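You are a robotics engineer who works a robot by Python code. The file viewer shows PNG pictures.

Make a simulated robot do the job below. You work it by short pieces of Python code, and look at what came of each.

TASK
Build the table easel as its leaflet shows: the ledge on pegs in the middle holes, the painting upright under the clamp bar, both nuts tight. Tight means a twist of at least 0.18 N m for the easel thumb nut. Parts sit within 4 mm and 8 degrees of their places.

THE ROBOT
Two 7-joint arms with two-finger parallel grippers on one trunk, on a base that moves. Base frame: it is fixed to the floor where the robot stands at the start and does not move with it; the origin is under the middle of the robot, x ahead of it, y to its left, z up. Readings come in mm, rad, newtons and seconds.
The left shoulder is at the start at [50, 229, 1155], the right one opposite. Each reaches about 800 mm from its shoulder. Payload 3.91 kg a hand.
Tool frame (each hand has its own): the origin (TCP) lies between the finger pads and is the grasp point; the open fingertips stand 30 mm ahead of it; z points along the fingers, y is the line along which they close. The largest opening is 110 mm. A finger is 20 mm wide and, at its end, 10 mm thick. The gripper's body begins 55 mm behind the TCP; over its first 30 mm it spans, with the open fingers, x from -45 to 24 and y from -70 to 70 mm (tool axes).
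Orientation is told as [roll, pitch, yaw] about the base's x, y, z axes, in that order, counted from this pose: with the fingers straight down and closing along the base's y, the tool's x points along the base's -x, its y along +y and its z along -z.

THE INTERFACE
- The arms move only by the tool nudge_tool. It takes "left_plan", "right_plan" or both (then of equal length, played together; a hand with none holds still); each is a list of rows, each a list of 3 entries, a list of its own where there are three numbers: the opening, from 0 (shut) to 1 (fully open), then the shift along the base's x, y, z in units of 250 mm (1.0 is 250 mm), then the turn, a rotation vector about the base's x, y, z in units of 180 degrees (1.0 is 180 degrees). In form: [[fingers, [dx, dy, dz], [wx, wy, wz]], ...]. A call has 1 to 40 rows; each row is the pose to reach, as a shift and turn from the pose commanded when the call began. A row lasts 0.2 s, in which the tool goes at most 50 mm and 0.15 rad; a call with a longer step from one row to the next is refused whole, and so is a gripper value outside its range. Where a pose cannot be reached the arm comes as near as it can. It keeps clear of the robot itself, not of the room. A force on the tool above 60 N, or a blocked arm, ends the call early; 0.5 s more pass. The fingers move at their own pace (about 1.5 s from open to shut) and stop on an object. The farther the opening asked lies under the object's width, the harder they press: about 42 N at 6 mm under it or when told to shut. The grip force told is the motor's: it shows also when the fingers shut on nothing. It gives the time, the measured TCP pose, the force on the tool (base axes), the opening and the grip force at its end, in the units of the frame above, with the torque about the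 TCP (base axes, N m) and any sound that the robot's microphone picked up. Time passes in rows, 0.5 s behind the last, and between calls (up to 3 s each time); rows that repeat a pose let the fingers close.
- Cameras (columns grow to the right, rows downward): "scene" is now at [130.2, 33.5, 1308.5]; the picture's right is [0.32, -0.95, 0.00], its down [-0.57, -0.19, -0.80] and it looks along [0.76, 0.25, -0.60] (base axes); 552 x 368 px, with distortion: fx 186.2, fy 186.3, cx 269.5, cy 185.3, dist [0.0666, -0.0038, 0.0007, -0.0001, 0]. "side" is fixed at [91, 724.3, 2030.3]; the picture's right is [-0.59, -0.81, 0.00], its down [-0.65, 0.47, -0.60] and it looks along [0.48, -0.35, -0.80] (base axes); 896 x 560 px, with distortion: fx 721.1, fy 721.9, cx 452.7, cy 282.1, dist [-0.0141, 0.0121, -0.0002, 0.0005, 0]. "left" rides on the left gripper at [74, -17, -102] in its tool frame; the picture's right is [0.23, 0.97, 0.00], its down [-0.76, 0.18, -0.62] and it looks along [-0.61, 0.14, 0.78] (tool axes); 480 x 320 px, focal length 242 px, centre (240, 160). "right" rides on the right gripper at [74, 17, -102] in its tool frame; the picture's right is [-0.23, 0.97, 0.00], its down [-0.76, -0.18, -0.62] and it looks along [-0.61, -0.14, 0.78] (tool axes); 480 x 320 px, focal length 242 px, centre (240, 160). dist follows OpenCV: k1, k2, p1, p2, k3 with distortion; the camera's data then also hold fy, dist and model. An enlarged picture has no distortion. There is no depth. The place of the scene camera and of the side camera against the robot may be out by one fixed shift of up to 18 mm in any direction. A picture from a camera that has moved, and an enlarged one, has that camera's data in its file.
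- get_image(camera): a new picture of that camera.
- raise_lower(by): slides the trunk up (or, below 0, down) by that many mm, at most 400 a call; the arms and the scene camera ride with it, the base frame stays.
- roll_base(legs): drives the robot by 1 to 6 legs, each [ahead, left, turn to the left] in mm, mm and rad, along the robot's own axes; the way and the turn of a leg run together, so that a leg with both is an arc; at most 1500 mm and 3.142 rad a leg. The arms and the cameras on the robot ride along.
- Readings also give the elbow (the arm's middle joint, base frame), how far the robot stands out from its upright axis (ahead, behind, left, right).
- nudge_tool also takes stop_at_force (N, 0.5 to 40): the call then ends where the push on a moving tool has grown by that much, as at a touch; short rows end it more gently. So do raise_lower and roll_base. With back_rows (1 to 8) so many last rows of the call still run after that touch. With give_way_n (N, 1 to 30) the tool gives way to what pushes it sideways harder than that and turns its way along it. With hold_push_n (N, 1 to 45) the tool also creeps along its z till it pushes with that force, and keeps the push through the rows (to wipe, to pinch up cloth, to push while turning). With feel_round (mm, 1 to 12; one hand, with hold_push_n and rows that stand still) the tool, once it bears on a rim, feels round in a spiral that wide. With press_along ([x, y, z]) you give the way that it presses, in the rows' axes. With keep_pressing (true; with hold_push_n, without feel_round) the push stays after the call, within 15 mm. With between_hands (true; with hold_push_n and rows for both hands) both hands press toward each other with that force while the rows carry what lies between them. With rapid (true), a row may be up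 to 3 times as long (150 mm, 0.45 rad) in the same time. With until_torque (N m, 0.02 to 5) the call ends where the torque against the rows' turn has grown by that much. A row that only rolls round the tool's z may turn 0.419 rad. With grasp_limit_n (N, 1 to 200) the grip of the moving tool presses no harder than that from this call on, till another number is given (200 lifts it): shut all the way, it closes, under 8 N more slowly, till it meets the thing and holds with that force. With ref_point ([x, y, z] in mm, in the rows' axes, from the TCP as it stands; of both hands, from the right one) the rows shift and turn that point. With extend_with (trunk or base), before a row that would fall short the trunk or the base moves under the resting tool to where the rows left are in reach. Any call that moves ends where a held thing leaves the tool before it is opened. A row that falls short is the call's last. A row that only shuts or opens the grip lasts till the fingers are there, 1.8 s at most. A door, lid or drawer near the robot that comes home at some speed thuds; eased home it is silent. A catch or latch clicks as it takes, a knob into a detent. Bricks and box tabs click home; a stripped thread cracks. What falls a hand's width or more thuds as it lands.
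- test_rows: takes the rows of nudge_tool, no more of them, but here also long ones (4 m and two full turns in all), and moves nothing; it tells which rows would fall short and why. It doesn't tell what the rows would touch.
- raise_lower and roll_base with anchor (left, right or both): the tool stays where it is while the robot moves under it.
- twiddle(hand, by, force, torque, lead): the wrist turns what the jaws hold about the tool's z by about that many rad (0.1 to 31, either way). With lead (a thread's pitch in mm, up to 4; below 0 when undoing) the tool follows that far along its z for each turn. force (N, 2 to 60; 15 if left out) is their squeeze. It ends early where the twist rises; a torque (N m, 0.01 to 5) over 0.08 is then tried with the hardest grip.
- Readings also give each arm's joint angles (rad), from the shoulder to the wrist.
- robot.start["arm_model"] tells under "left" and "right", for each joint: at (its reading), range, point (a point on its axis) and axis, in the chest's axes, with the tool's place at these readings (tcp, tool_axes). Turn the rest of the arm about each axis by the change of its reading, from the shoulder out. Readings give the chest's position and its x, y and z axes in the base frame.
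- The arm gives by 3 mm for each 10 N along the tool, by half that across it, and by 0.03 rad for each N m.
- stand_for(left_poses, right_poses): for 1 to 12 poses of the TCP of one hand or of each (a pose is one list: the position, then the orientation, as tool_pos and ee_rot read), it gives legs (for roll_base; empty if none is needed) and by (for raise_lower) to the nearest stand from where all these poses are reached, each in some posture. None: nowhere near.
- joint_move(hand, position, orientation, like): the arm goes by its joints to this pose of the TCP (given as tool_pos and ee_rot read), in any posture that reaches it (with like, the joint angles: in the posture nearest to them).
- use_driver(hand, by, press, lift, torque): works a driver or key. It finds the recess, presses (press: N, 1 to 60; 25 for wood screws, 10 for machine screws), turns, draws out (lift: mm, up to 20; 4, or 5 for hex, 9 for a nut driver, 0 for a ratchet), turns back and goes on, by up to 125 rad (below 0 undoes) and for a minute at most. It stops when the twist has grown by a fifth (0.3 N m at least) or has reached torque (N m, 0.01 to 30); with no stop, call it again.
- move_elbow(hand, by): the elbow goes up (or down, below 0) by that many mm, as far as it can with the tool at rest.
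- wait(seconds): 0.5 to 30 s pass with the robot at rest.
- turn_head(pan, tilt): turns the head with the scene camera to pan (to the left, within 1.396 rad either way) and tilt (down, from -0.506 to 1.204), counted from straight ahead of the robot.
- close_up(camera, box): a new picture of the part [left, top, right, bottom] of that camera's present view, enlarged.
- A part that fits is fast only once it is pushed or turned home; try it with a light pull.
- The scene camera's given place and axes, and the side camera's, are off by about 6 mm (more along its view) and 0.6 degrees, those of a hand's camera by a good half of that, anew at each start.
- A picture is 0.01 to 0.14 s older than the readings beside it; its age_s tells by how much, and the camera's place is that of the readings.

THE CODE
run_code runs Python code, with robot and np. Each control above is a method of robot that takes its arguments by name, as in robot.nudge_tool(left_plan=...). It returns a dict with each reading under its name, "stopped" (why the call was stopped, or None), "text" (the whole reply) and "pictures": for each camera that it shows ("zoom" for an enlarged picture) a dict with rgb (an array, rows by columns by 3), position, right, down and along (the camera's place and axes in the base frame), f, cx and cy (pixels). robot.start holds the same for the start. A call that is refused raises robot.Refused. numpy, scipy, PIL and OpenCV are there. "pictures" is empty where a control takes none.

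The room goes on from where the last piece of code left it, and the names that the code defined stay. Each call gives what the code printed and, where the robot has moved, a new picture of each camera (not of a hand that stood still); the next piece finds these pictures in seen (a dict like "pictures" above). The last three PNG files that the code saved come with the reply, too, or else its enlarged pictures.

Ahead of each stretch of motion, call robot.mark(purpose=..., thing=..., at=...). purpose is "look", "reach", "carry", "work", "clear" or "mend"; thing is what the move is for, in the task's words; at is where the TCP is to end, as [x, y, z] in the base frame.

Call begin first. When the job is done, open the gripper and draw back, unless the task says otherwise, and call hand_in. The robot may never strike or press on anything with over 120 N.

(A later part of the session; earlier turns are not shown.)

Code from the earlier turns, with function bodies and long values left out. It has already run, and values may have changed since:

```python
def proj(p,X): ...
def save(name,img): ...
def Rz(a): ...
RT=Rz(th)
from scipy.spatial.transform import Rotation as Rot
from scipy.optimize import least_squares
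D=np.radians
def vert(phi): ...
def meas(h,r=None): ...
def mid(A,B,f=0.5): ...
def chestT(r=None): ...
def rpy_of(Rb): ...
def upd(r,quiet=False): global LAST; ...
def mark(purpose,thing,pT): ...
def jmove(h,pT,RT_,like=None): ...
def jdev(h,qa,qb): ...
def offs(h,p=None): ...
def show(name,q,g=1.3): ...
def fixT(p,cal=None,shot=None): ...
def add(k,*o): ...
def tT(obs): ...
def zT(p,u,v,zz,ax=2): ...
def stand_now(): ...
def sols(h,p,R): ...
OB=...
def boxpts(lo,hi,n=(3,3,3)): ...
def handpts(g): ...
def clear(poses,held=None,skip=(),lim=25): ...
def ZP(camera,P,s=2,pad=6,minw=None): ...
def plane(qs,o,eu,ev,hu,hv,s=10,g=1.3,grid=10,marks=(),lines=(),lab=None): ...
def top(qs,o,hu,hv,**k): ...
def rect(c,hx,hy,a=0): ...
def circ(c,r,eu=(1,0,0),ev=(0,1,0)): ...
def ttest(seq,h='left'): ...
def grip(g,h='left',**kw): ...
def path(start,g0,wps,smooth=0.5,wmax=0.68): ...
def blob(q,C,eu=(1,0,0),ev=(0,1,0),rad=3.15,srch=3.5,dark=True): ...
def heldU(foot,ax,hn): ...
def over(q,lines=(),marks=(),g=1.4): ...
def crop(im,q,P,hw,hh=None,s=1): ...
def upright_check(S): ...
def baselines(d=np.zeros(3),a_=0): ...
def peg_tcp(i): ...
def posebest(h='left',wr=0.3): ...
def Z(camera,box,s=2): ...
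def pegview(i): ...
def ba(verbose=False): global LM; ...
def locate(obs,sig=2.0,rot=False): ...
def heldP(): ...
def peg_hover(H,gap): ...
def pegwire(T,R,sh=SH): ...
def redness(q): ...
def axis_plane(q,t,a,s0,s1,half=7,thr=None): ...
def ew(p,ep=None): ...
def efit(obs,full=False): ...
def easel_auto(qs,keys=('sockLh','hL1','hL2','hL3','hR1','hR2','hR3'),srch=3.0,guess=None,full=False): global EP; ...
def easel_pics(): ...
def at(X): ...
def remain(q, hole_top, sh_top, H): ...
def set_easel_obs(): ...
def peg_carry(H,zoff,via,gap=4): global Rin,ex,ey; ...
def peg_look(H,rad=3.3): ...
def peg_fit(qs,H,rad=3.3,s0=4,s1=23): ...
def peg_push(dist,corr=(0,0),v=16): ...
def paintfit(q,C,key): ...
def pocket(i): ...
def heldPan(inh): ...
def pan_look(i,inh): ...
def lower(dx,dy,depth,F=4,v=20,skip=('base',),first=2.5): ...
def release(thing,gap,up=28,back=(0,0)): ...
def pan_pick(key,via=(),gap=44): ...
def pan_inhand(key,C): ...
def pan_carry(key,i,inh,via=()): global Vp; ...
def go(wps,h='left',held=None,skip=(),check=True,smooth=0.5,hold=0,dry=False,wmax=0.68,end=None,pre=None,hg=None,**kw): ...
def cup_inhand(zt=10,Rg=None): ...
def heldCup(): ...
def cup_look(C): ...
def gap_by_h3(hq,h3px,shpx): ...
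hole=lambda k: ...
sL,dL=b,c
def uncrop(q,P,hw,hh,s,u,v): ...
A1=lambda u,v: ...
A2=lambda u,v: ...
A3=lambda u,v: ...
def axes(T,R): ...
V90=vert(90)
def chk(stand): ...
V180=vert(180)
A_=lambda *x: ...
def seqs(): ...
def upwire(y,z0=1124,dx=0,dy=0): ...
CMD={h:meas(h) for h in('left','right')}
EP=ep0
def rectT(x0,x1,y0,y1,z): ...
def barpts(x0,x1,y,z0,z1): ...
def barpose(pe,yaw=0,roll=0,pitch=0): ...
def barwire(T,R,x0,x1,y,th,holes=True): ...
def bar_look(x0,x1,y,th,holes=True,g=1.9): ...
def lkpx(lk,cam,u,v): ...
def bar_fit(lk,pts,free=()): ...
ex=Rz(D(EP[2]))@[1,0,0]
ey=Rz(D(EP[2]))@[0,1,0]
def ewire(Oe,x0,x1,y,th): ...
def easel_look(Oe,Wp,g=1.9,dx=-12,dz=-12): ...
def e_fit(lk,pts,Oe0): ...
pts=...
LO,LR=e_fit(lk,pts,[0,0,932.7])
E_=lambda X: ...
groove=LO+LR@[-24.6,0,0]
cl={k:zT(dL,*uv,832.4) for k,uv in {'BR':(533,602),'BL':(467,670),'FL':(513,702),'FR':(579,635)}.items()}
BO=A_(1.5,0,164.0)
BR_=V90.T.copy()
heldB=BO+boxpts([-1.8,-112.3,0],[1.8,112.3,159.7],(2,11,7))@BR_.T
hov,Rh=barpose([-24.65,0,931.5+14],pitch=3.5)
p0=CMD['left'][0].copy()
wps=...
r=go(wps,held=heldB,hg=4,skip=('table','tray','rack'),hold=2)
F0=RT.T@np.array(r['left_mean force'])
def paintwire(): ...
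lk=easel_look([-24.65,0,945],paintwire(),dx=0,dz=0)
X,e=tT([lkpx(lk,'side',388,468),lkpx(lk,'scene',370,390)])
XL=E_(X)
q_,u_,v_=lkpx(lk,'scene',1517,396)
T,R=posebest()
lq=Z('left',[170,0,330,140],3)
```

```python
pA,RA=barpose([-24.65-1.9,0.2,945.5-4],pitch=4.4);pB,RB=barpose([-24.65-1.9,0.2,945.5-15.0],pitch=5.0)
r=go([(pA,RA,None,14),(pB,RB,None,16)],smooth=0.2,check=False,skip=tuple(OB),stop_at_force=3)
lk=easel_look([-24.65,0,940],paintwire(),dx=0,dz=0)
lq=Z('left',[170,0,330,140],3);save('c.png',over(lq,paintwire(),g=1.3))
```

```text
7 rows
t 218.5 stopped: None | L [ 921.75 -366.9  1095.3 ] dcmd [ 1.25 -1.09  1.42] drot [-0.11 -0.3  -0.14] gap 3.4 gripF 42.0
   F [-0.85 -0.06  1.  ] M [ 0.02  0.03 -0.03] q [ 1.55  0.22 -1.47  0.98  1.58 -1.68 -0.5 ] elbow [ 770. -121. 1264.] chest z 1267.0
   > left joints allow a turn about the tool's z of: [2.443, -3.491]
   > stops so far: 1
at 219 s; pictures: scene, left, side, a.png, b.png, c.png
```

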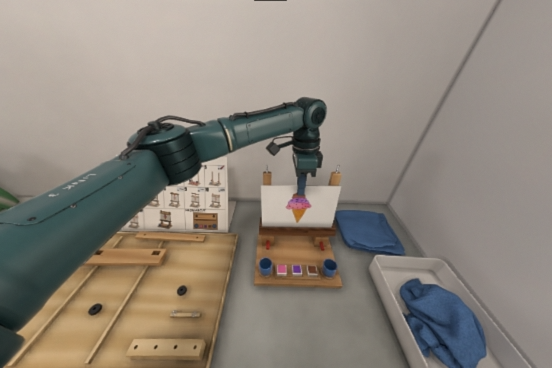

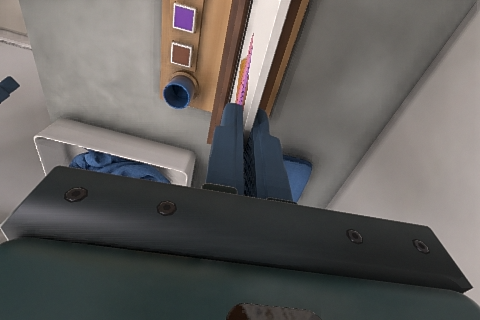

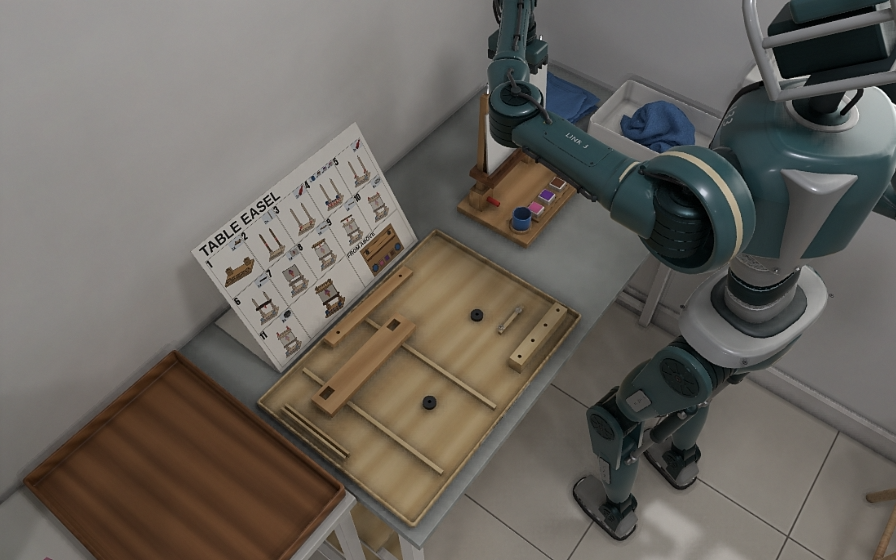

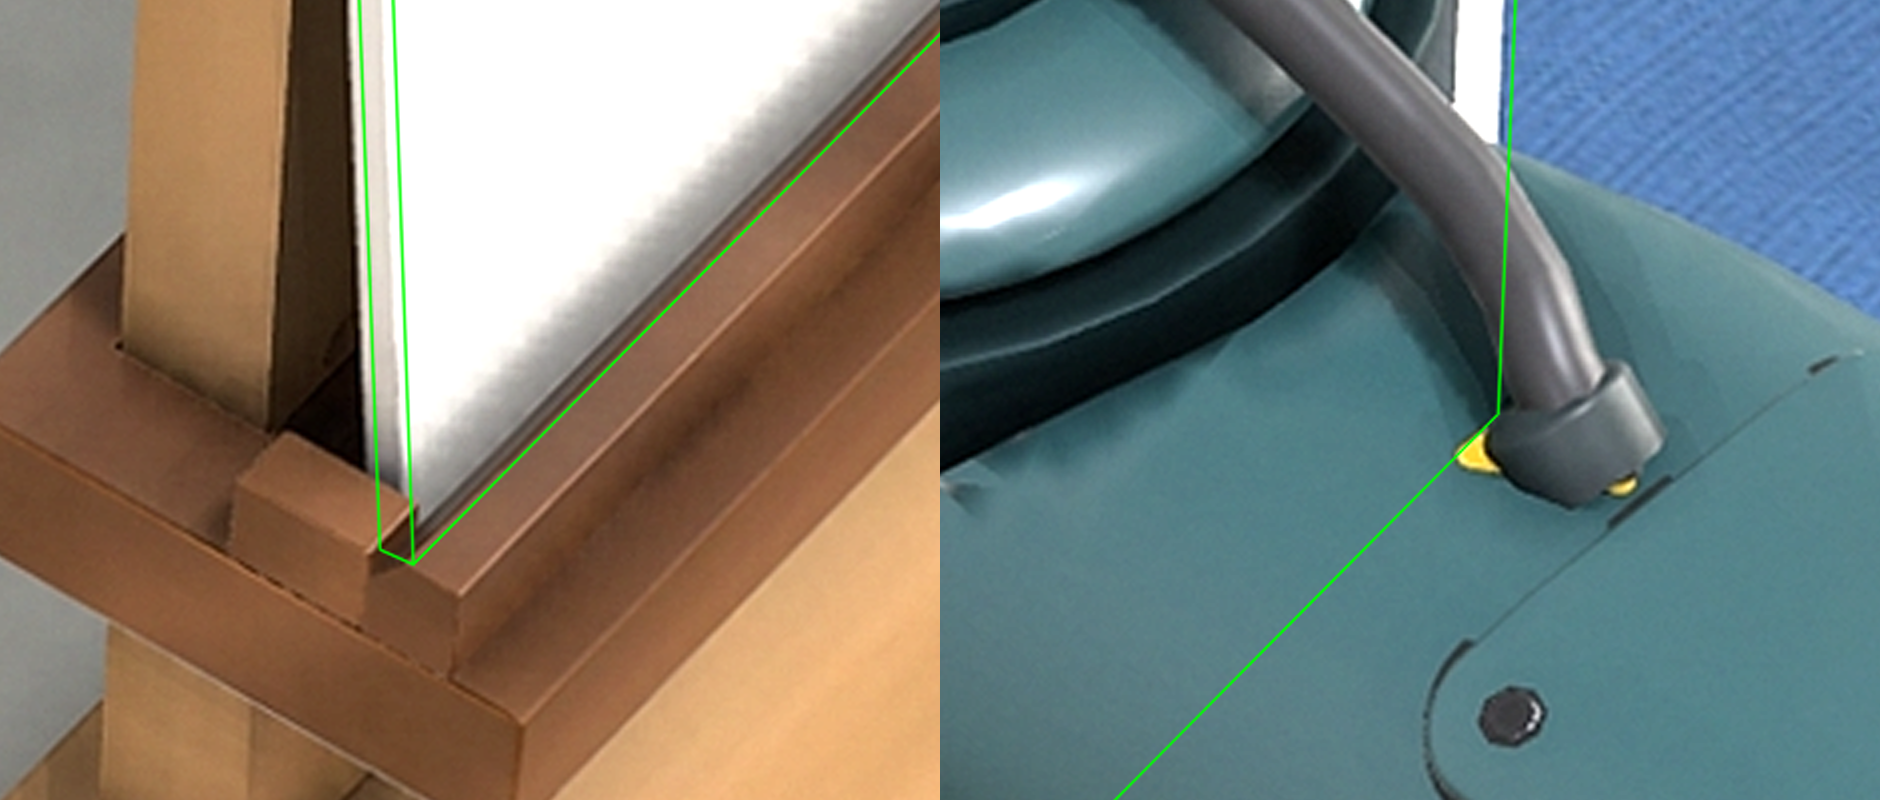

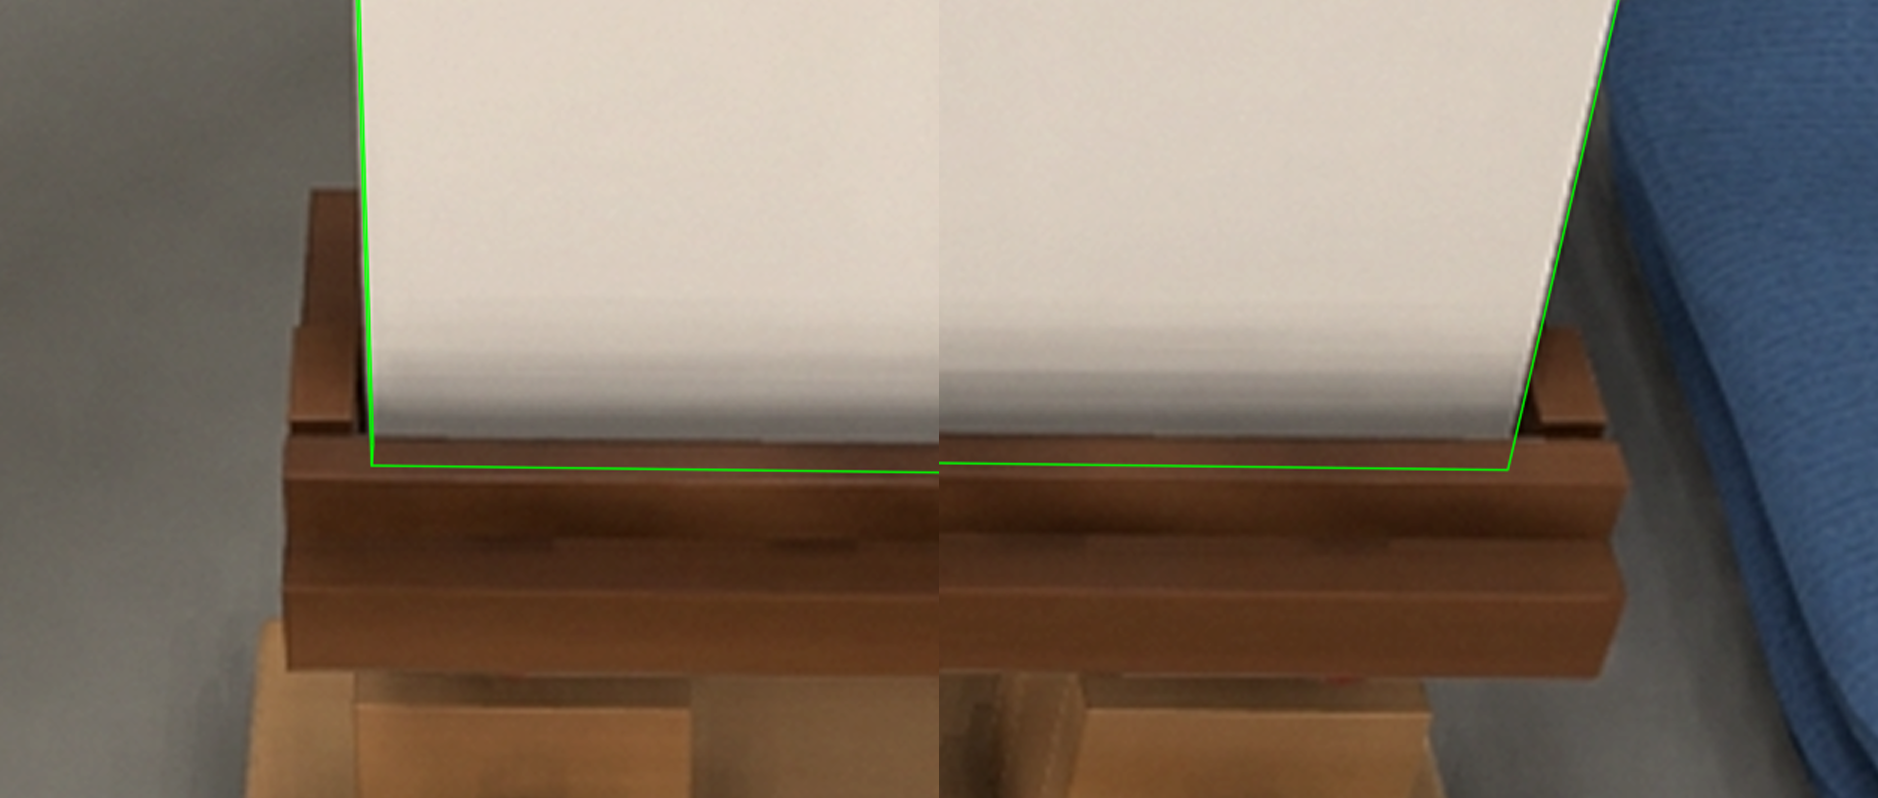

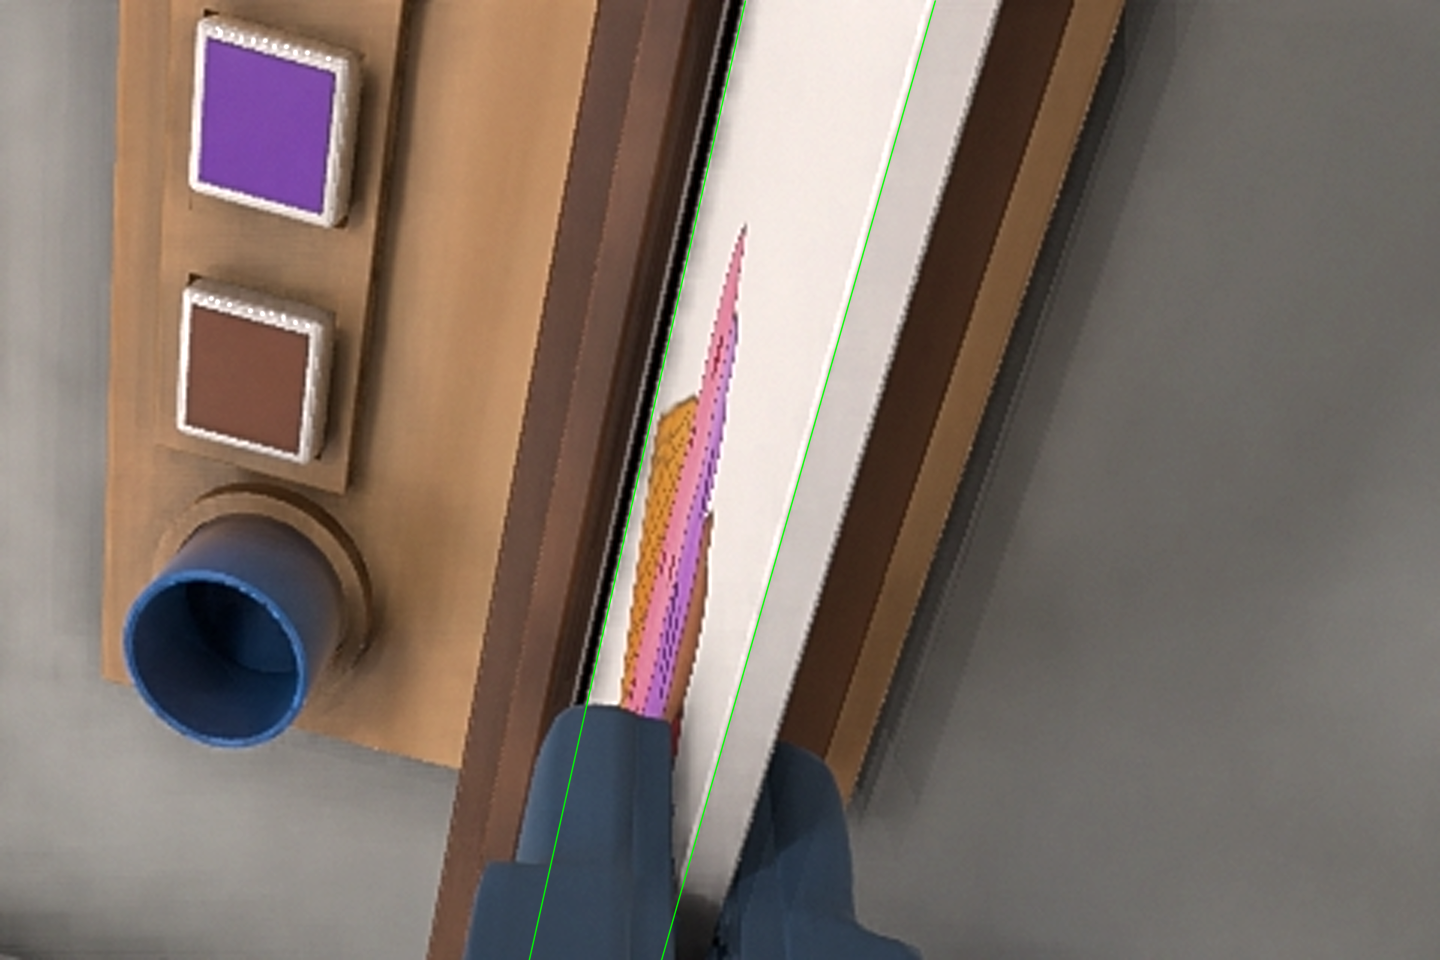

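```python
p0,Ra=CMD['left'];t_=p0+[-55,5,52]
OB['paintE']=(A_(903,-478,932),A_(928,-250,1092))
mark('clear','painting',t_)
r=go([(p0+Ra@[0,0,-40],Ra,26,100),(t_,mid(Ra,V90,0.6),26,170)],pre=26,smooth=0.35,skip=('paintE',))
g=A_(857.2,204.4,846.5)
wps=[(A_(815,-280,1130),V90,40,200),(A_(815,20,990),V90,66,240),(g+[-6,-20,62],V90,66,200),(g+[0,0,28],V90,66,110),(g+[0,0,12],V90,66,70),(g,V90,66,35)]
mark('reach','clamp bar',g)
r=go(wps,hold=1)
lq=Z('left',[100,0,400,200],3)
save('c.png',over(lq,[rectT(831.5,883,82.7,326,832.4)],g=1.1))
tp=ZP('side',[ew([-10,110,1090]),ew([-10,-110,1090]),ew([0,-95,1150]),ew([-25,110,930])],2);save('a.png',over(tp,upwire(95,1125,0.4)+upwire(-95,1125,0.4),g=1.3))
tq=ZP('scene',[ew([-10,115,1090]),ew([-10,-115,1090]),ew([0,-95,1150]),ew([-25,110,930])],3);save('b.png',over(tq,upwire(95,1125,0.4)+upwire(-95,1125,0.4),g=1.1))
```

```text
7 rows
t 220.7 stopped: None | L [ 865.79 -360.75 1147.3 ] dcmd [0.29 0.05 1.42] drot [-0.15 -0.34  0.32] gap 26.5 gripF 0.1
   F [-0.81 -0.28 -1.3 ] M [-0.01  0.   -0.01] q [ 1.65  0.33 -1.45  1.33  1.63 -1.74 -0.27] elbow [ 771.  -82. 1289.] chest z 1263.7
   > left joints allow a turn about the tool's z of: [2.618, -3.316]
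   > stops so far: 1
near: {'clamp': (6.2, 18, (-10, 33, 30)), 'tray': (11.5, 21, (-10, 33, 30))}
23 rows
t 225.4 stopped: None | L [856.78 203.86 846.6 ] dcmd [-0.42 -0.54  0.1 ] drot [-0.17  0.17 -0.13] gap 66.2 gripF 0.1
   F [-0.27  0.5   1.  ] M [ 0.01 -0.01 -0.01] q [ 1.05  1.34 -1.74  1.12  1.78 -0.92 -1.57] elbow [ 618.  186. 1216.] chest z 1263.7
   > left joints allow a turn about the tool's z of: [1.396, -4.538]
   > stops so far: 1
at 225 s; pictures: scene, left, side, c.png, a.png, b.png
```

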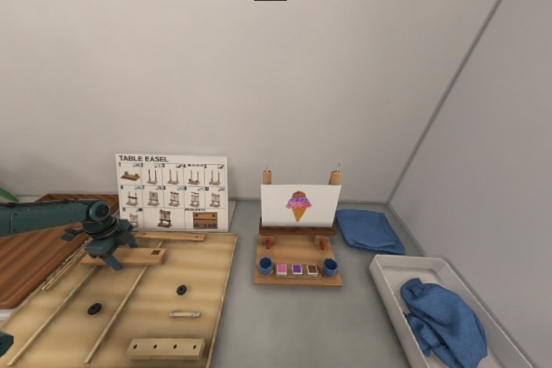

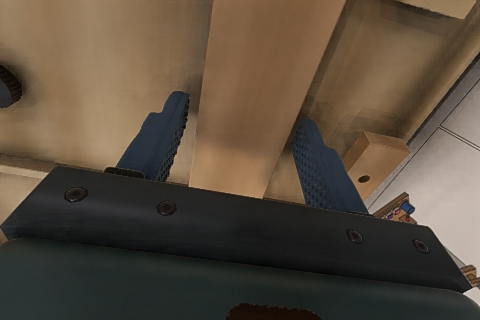

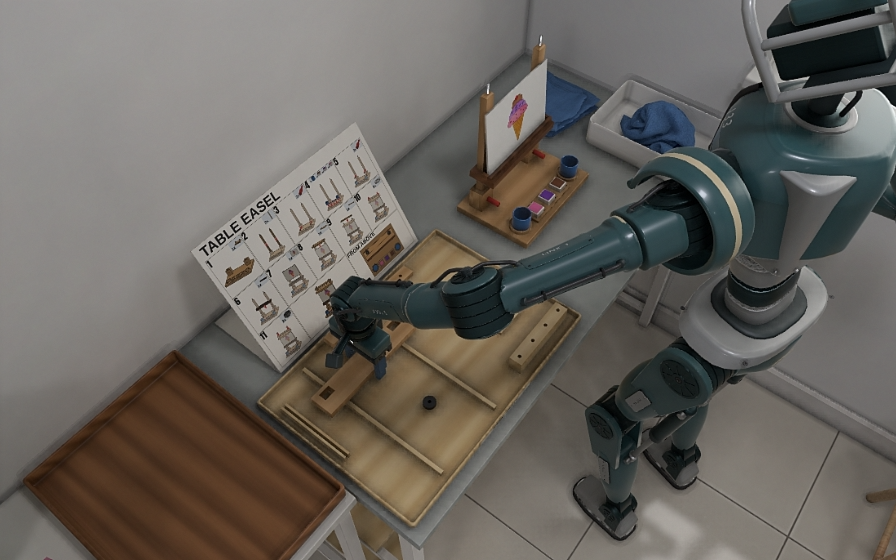

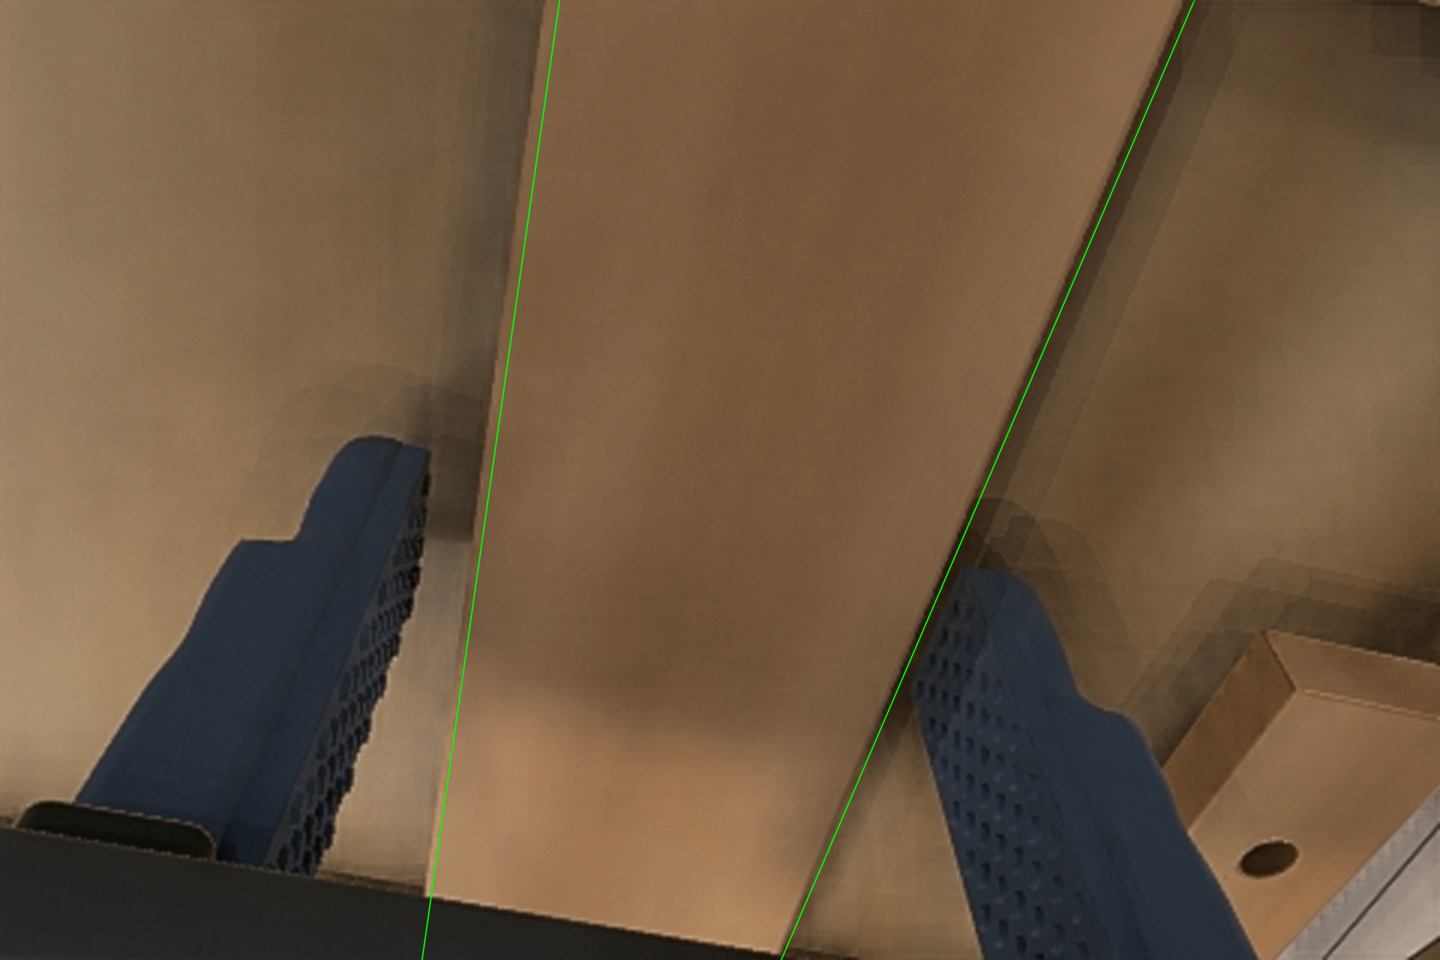

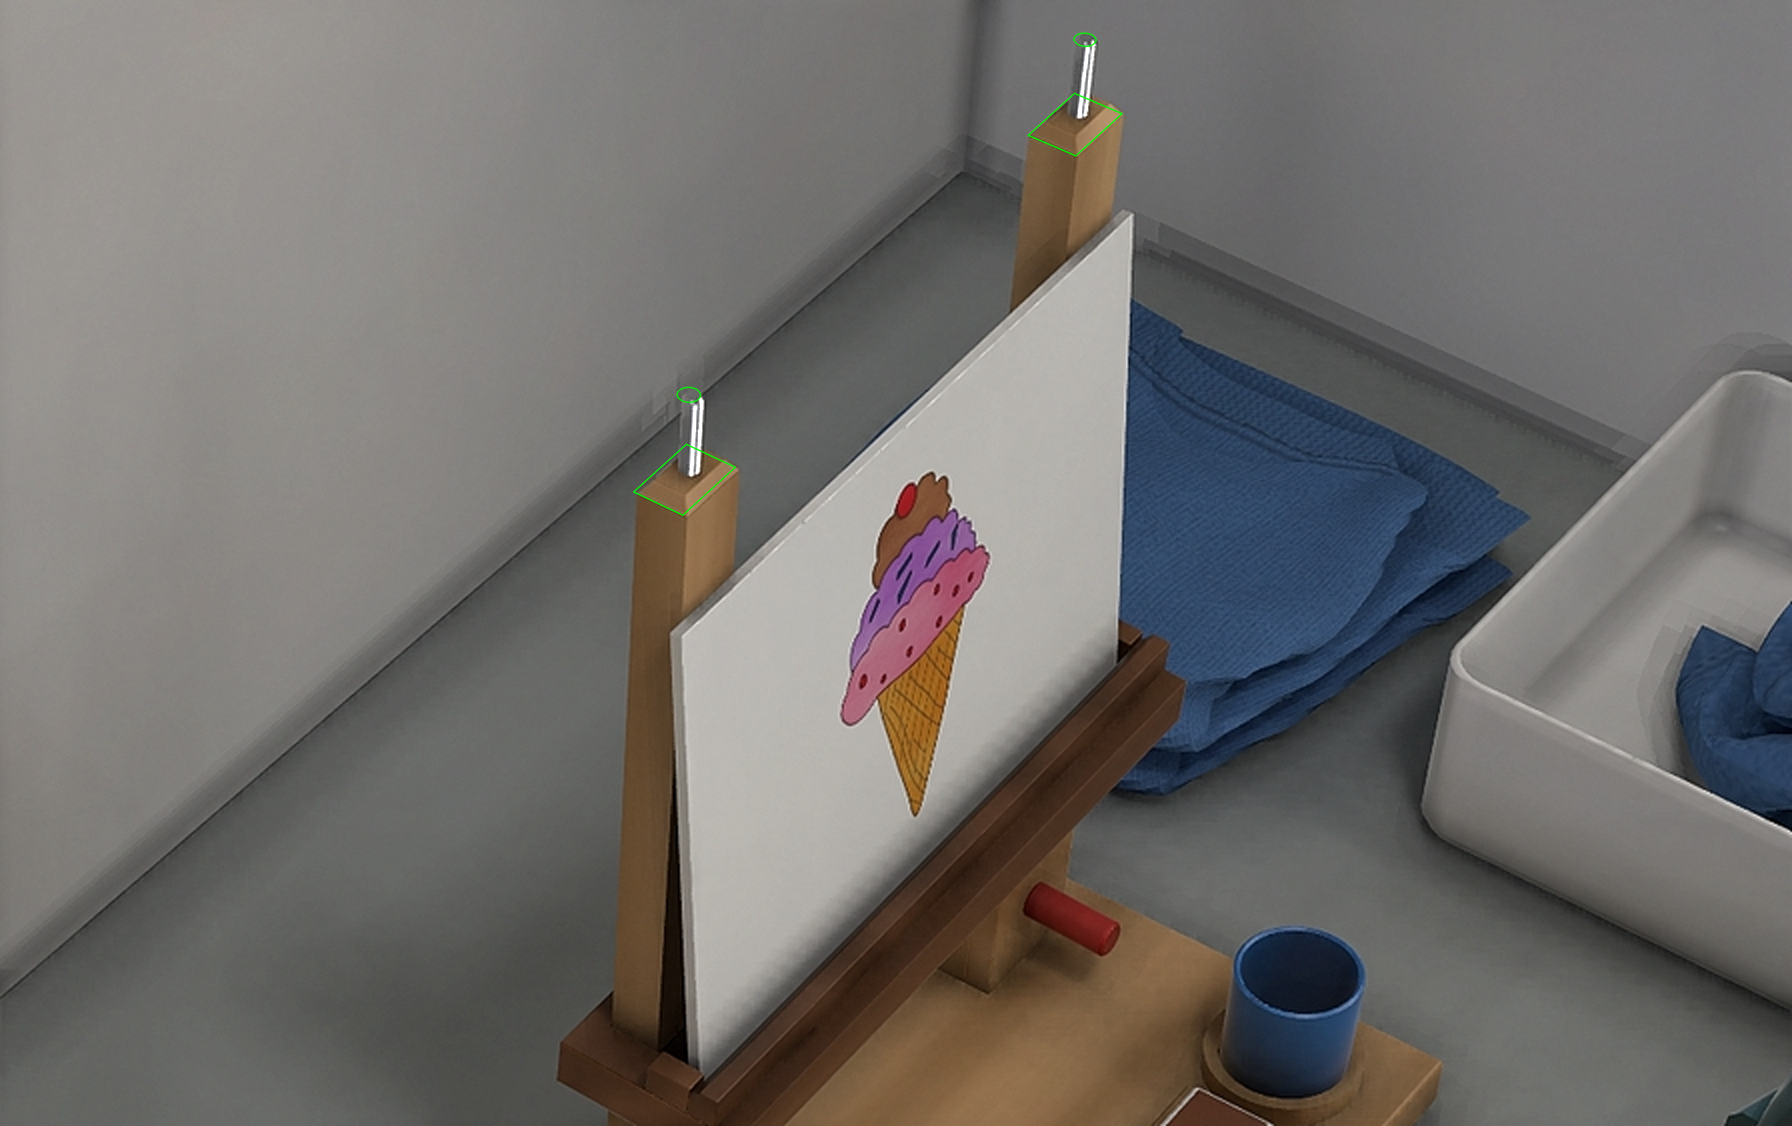

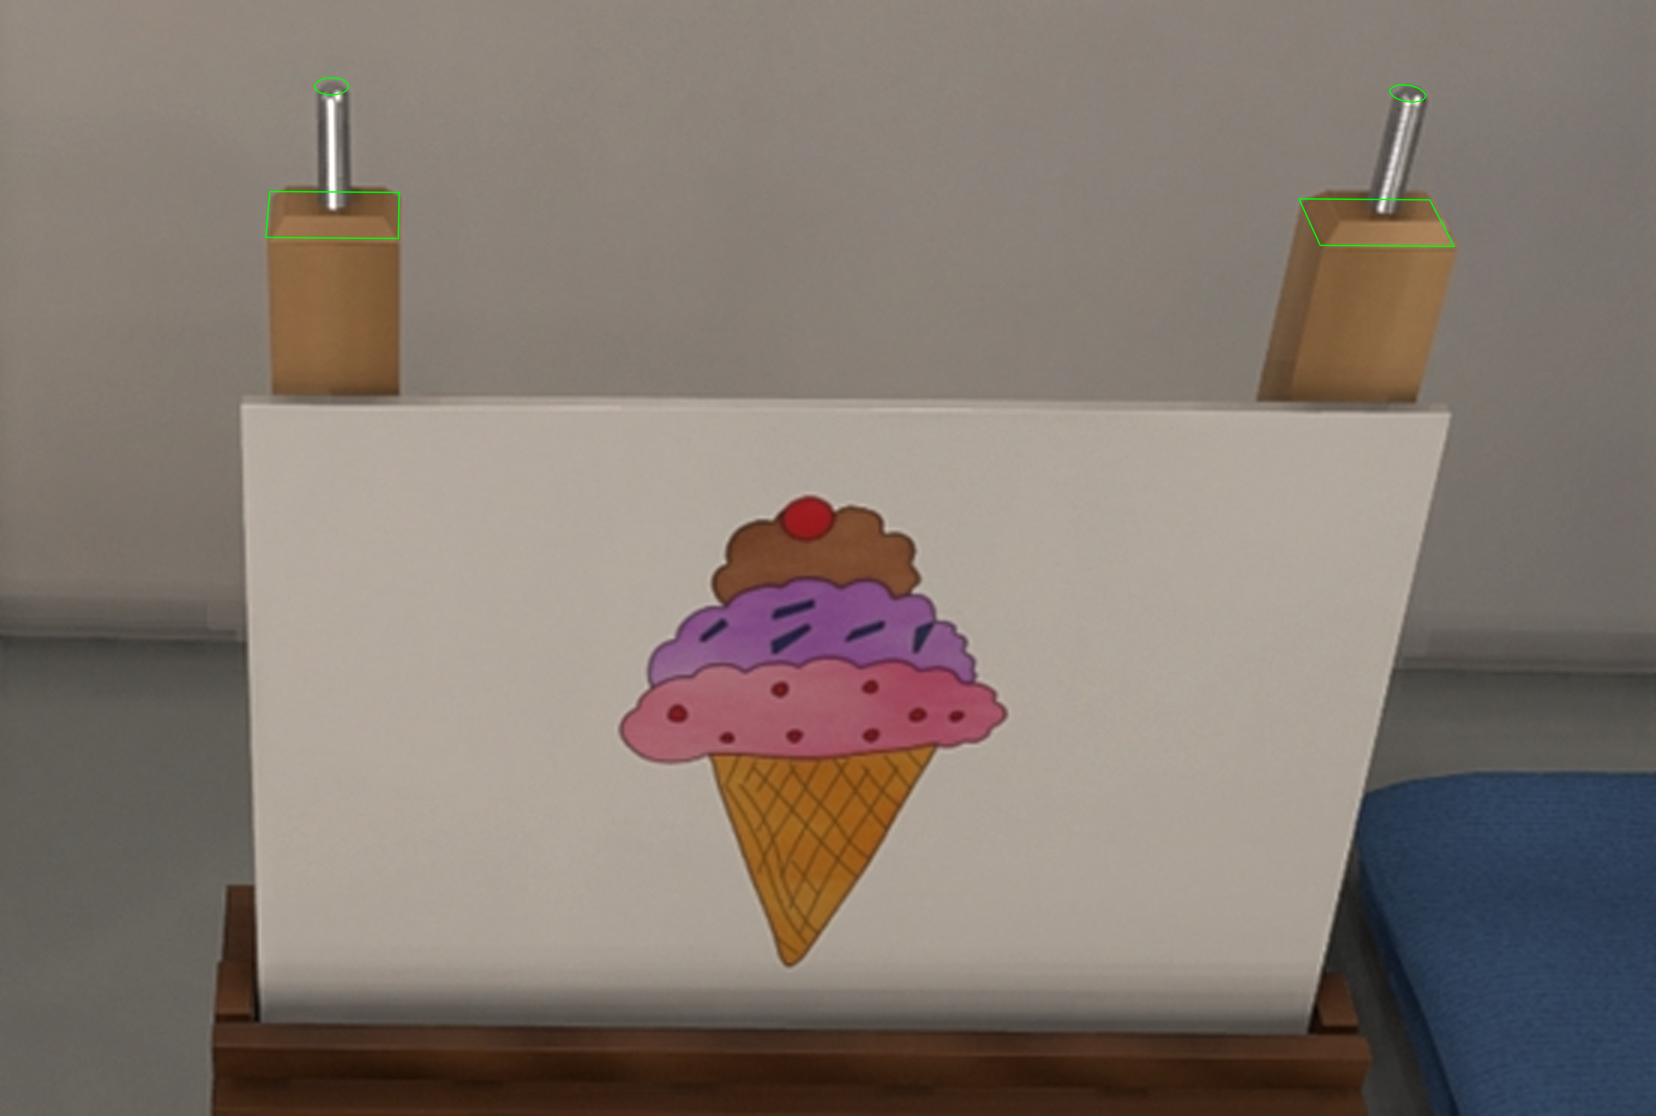

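```python
for k,(s_,c_) in {'paint TL':((682,636),(242,405)),'paint TR':((1134,215),(1449,414)),'studL':((689,471),(335,206)),'studR':((1078,114),(1384,209))}.items():
    X,e=tT([(tp,*s_),(tq,*c_)]);print(k,E_(X),e)
r=grip(0)
lq=Z('left',[100,0,400,200],3)
T,R=posebest();BO=R.T@(A_(866.75,204.4,832.4)-T);BO[1]=9.45;BR_=V90.T.copy();print(BO)
OB.pop('clamp',None)
heldB=np.vstack([barpts(-35.2,16.3,121.8,-15.7,0),barpts(-35.2,-15,65,-26,-15)])
hov,Rh=barpose([-0.9,0,1160+15.7]);print(hov)
p0=CMD['left'][0].copy()
wps=[(p0+[0,0,45],V90,None,80),(A_(825,30,1020),V90,None,200),(A_(825,-240,1165),Rh,None,220),(hov+[-62,10,19],Rh,None,170),(hov+[-8,0,13],Rh,None,100),(hov,Rh,None,35)]
mark('carry','clamp bar',barpose([0,0,1091+15.7])[0])
r=go(wps,held=heldB,hg=52,skip=('table','tray'),hold=2)
F0=RT.T@np.array(r['left_mean force']);print('F0',F0)
lk=bar_look(-35.2,16.3,121.8,15.7,g=1.4)
```

```text
paint TL [ -12.43  112.   1090.81] [0. 0.]
paint TR [ -12.56 -112.18 1090.93] [0.2 0.2]
studL [  -0.69   94.49 1127.63] [0.1 0.1]
studR [   0.25  -95.94 1127.81] [0.1 0.1]
t 226.5 stopped: None | L [856.56 203.82 846.7 ] dcmd [-0.64 -0.58  0.2 ] drot [-0.29  0.06 -0.13] gap 51.1 gripF 41.7
   F [0.13 0.8  0.6 ] M [ 0.07  0.03 -0.02] q [ 1.05  1.34 -1.73  1.12  1.78 -0.92 -1.57] elbow [ 617.  187. 1214.] chest z 1263.7
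   > left joints allow a turn about the tool's z of: [1.396, -4.538]
   > stops so far: 1
[ 0.23  9.45 14.15]
[ 922.38 -364.69 1189.85]
near: {'upR': (8.0, 26, 'held'), 'upL': (8.0, 26, 'held')}
29 rows
t 232.6 stopped: None | L [ 923.09 -364.48 1191.2 ] dcmd [0.71 0.21 1.35] drot [-0.28 -0.12  0.32] gap 51.1 gripF 41.9
   F [ 0.74 -0.32 -1.3 ] M [ 0.01 -0.   -0.02] q [ 1.75  0.22 -1.47  0.98  1.64 -1.78 -0.48] elbow [ 761. -119. 1319.] chest z 1261.9
   > left joints allow a turn about the tool's z of: [2.443, -3.491]
   > stops so far: 1
F0 [ 0.01 -0.24 -1.53]
at 233 s; pictures: scene, left, side, a.png, b.png
```

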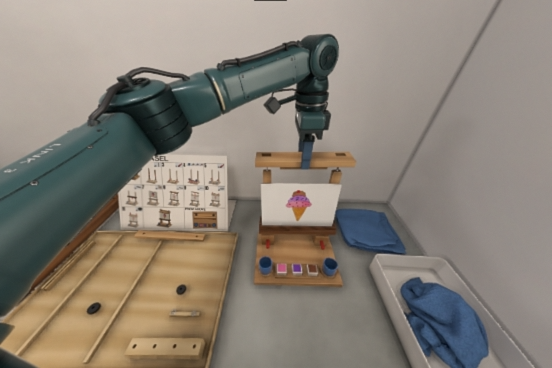

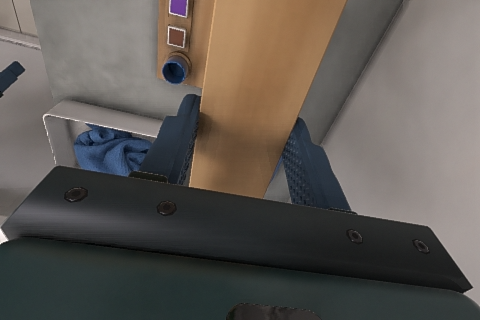

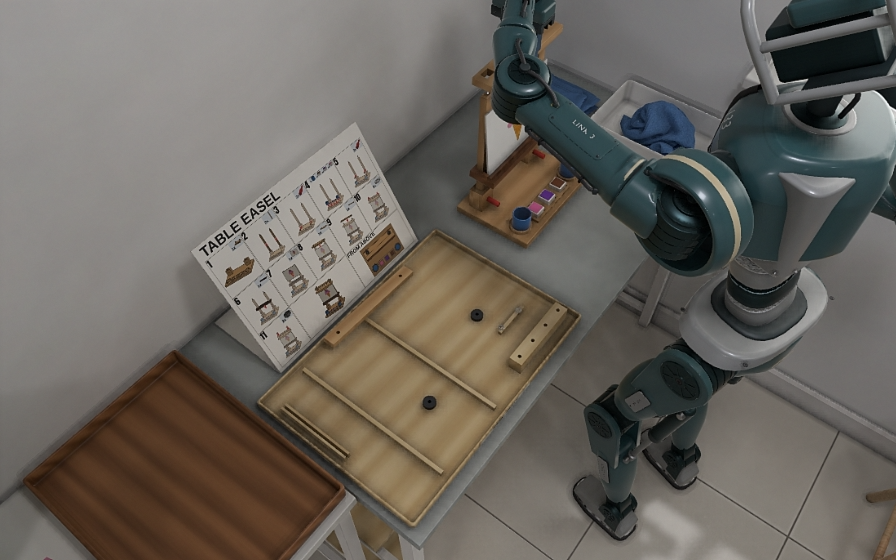

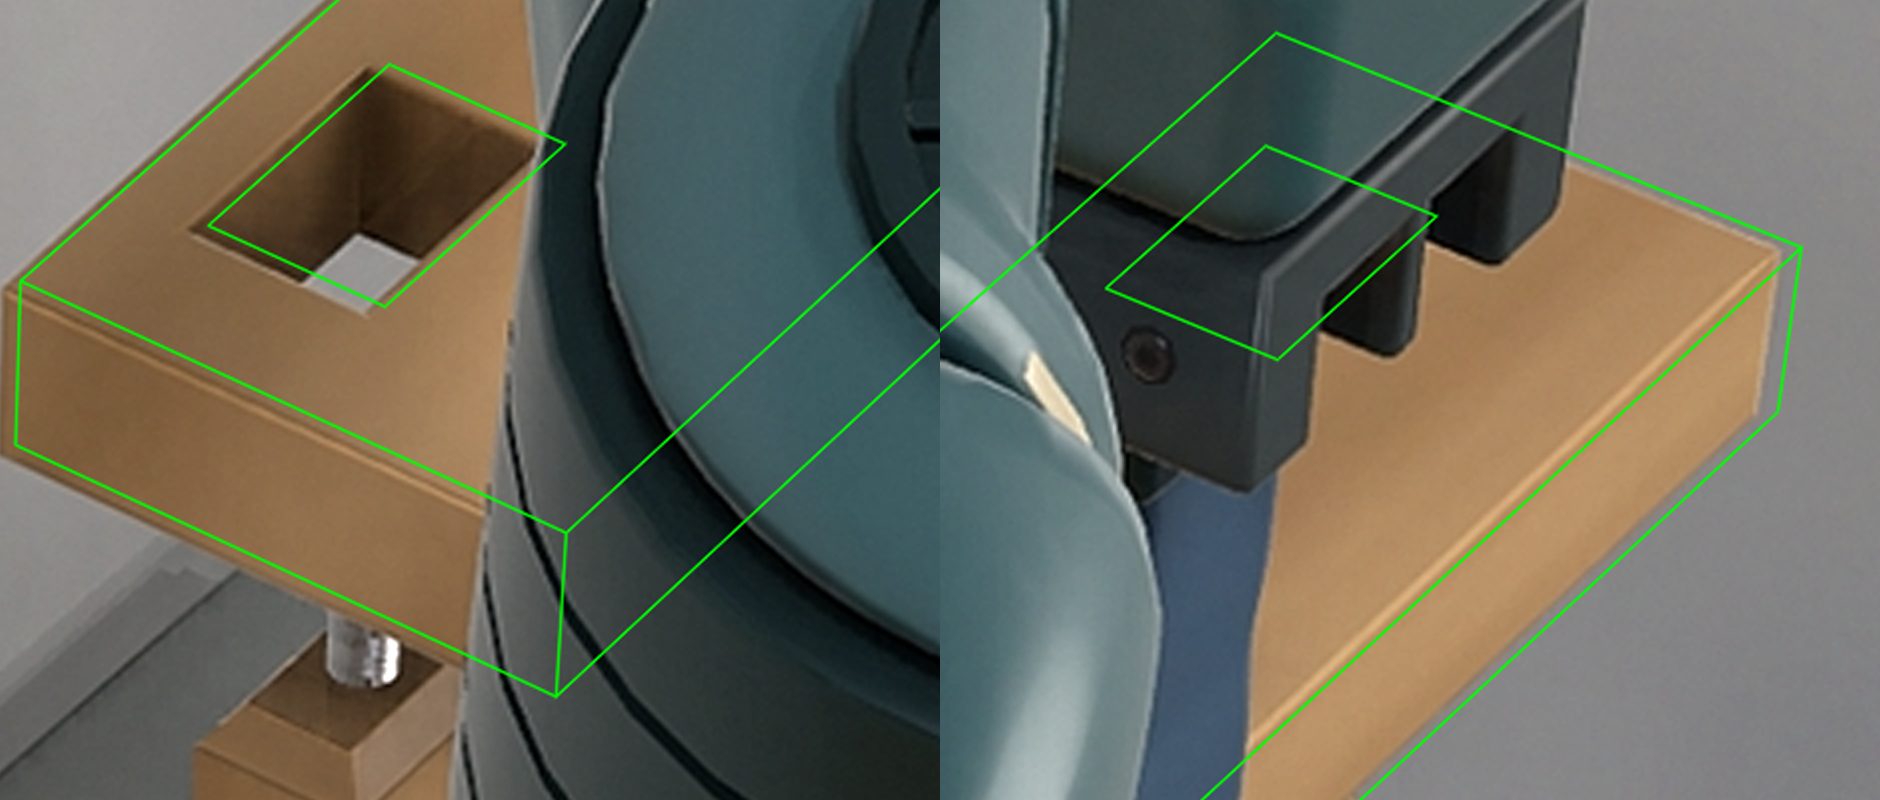

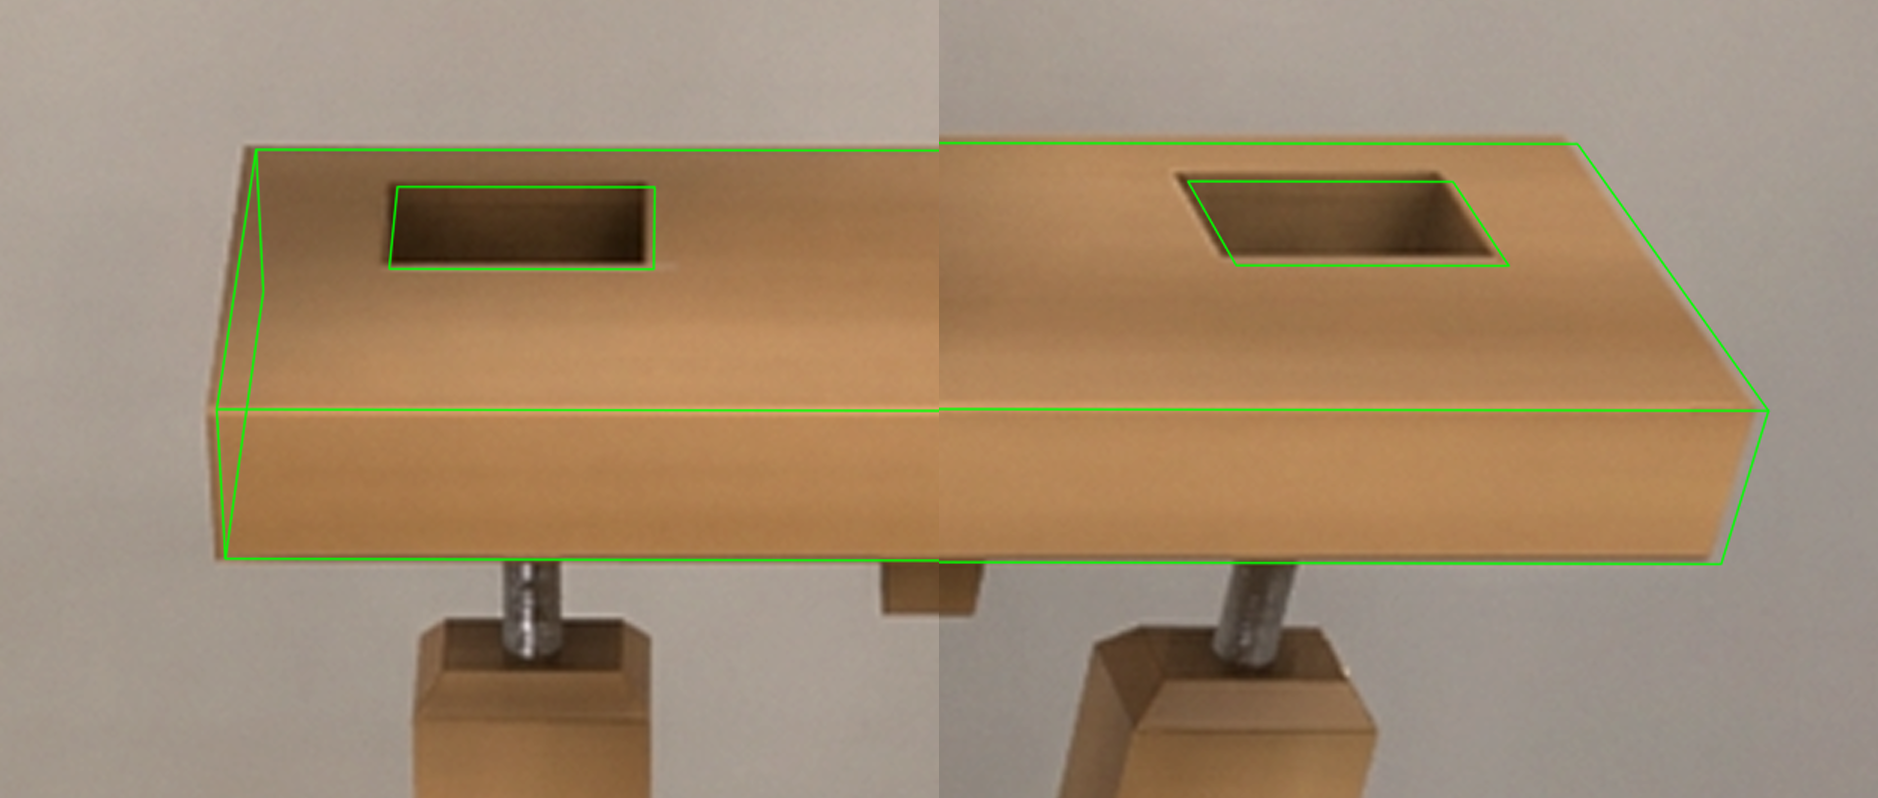

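```python
pts=[('side',190,231,(8.4,107.5,0)),('side',369,68,(8.4,82.5,0)),('side',364,316,(-8.4,107.5,0)),('side',5,290,(16.3,121.8,0)),('side',1,453,(16.3,121.8,-15.7)),('side',1779,254,(-35.2,-121.8,0)),('side',1755,416,(-35.2,-121.8,-15.7)),
('scene',388,183,(8.4,107.5,0)),('scene',646,183,(8.4,82.5,0)),('scene',381,265,(-8.4,107.5,0)),('scene',646,265,(-8.4,82.5,0)),('scene',244,146,(16.3,121.8,0)),('scene',206,409,(-35.2,121.8,0)),('scene',216,560,(-35.2,121.8,-15.7)),
('scene',1175,173,(8.4,-82.5,0)),('scene',1440,173,(8.4,-107.5,0)),('scene',1497,257,(-8.4,-107.5,0)),('scene',1222,256,(-8.4,-82.5,0)),('scene',1564,138,(16.3,-121.8,0)),('scene',1758,405,(-35.2,-121.8,0)),('scene',1710,560,(-35.2,-121.8,-15.7))]
Oe,re=bar_fit(lk,pts)
print(E_(tT([lkpx(lk,'side',365,668),lkpx(lk,'scene',532,648)])[0]))
q_,u_,v_=lkpx(lk,'scene',883,614);print('lip',E_(zT(q_,u_,v_,ew([Oe[0]-35,60,0])[0],0)))
```

```text
res [ 0.1 -0.1  0.2 -0.   0.3 -0.3 -0.2 -0.4 -0.3 -0.4  0.3 -0.5  0.2 -0.3  0.   0.2 -0.1  0.1 -0.1  0.2 -0.2  0.2  0.3  0.1  0.2  0.1  0.1 -0.1 -0.1  0.1 -0.1
  0.1 -0.3  0.2  0.   0.3 -0.  -0.3 -0.6  0.  -0.5 -0.2]
bar origin in easel [   0.45    0.97 1175.95] rot deg [-0.28 -0.53  0.27]
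[  -1.06   94.7  1128.5 ]
lip [ -34.53   60.85 1153.43]
at 233 s; pictures: none, as the robot has not moved
```

```python
p0,Rn=CMD['left'];c_=-ex*0.4-ey*0.9
r=go([(p0+c_-[0,0,12],Rn,None,30),(p0+c_-[0,0,62],Rn,None,25),(p0+c_-[0,0,70.3],Rn,None,14)],smooth=0.2,skip=tuple(OB),stop_at_force=3)
lk=bar_look(-35.2,16.3,121.8,15.7,g=1.4)
```

```text
16 rows
t 236.8 stopped: stopped in row 16 (left hand): the force on the tool changed by as much as was asked; the commanded pose now lies on the row's line, as far along as the tool got | L [ 921.95 -366.23 1120.6 ] dcmd [-0.05 -0.63  0.05] drot [-0.17 -0.12  0.32] gap 51.1 gripF 41.7
   F [-0.54  0.99  0.3 ] M [ 0.05 -0.   -0.09] q [ 1.63  0.24 -1.49  1.06  1.57 -1.68 -0.45] elbow [ 768. -110. 1281.] chest z 1261.9
   > left joints allow a turn about the tool's z of: [2.443, -3.491]
   > stops so far: 1
   > stopped in row 16 (left hand): the force on the tool changed by as much as was asked; the commanded pose now lies on the row's line, as far along as the tool got
at 237 s; pictures: scene, left, side, a.png, b.png
```

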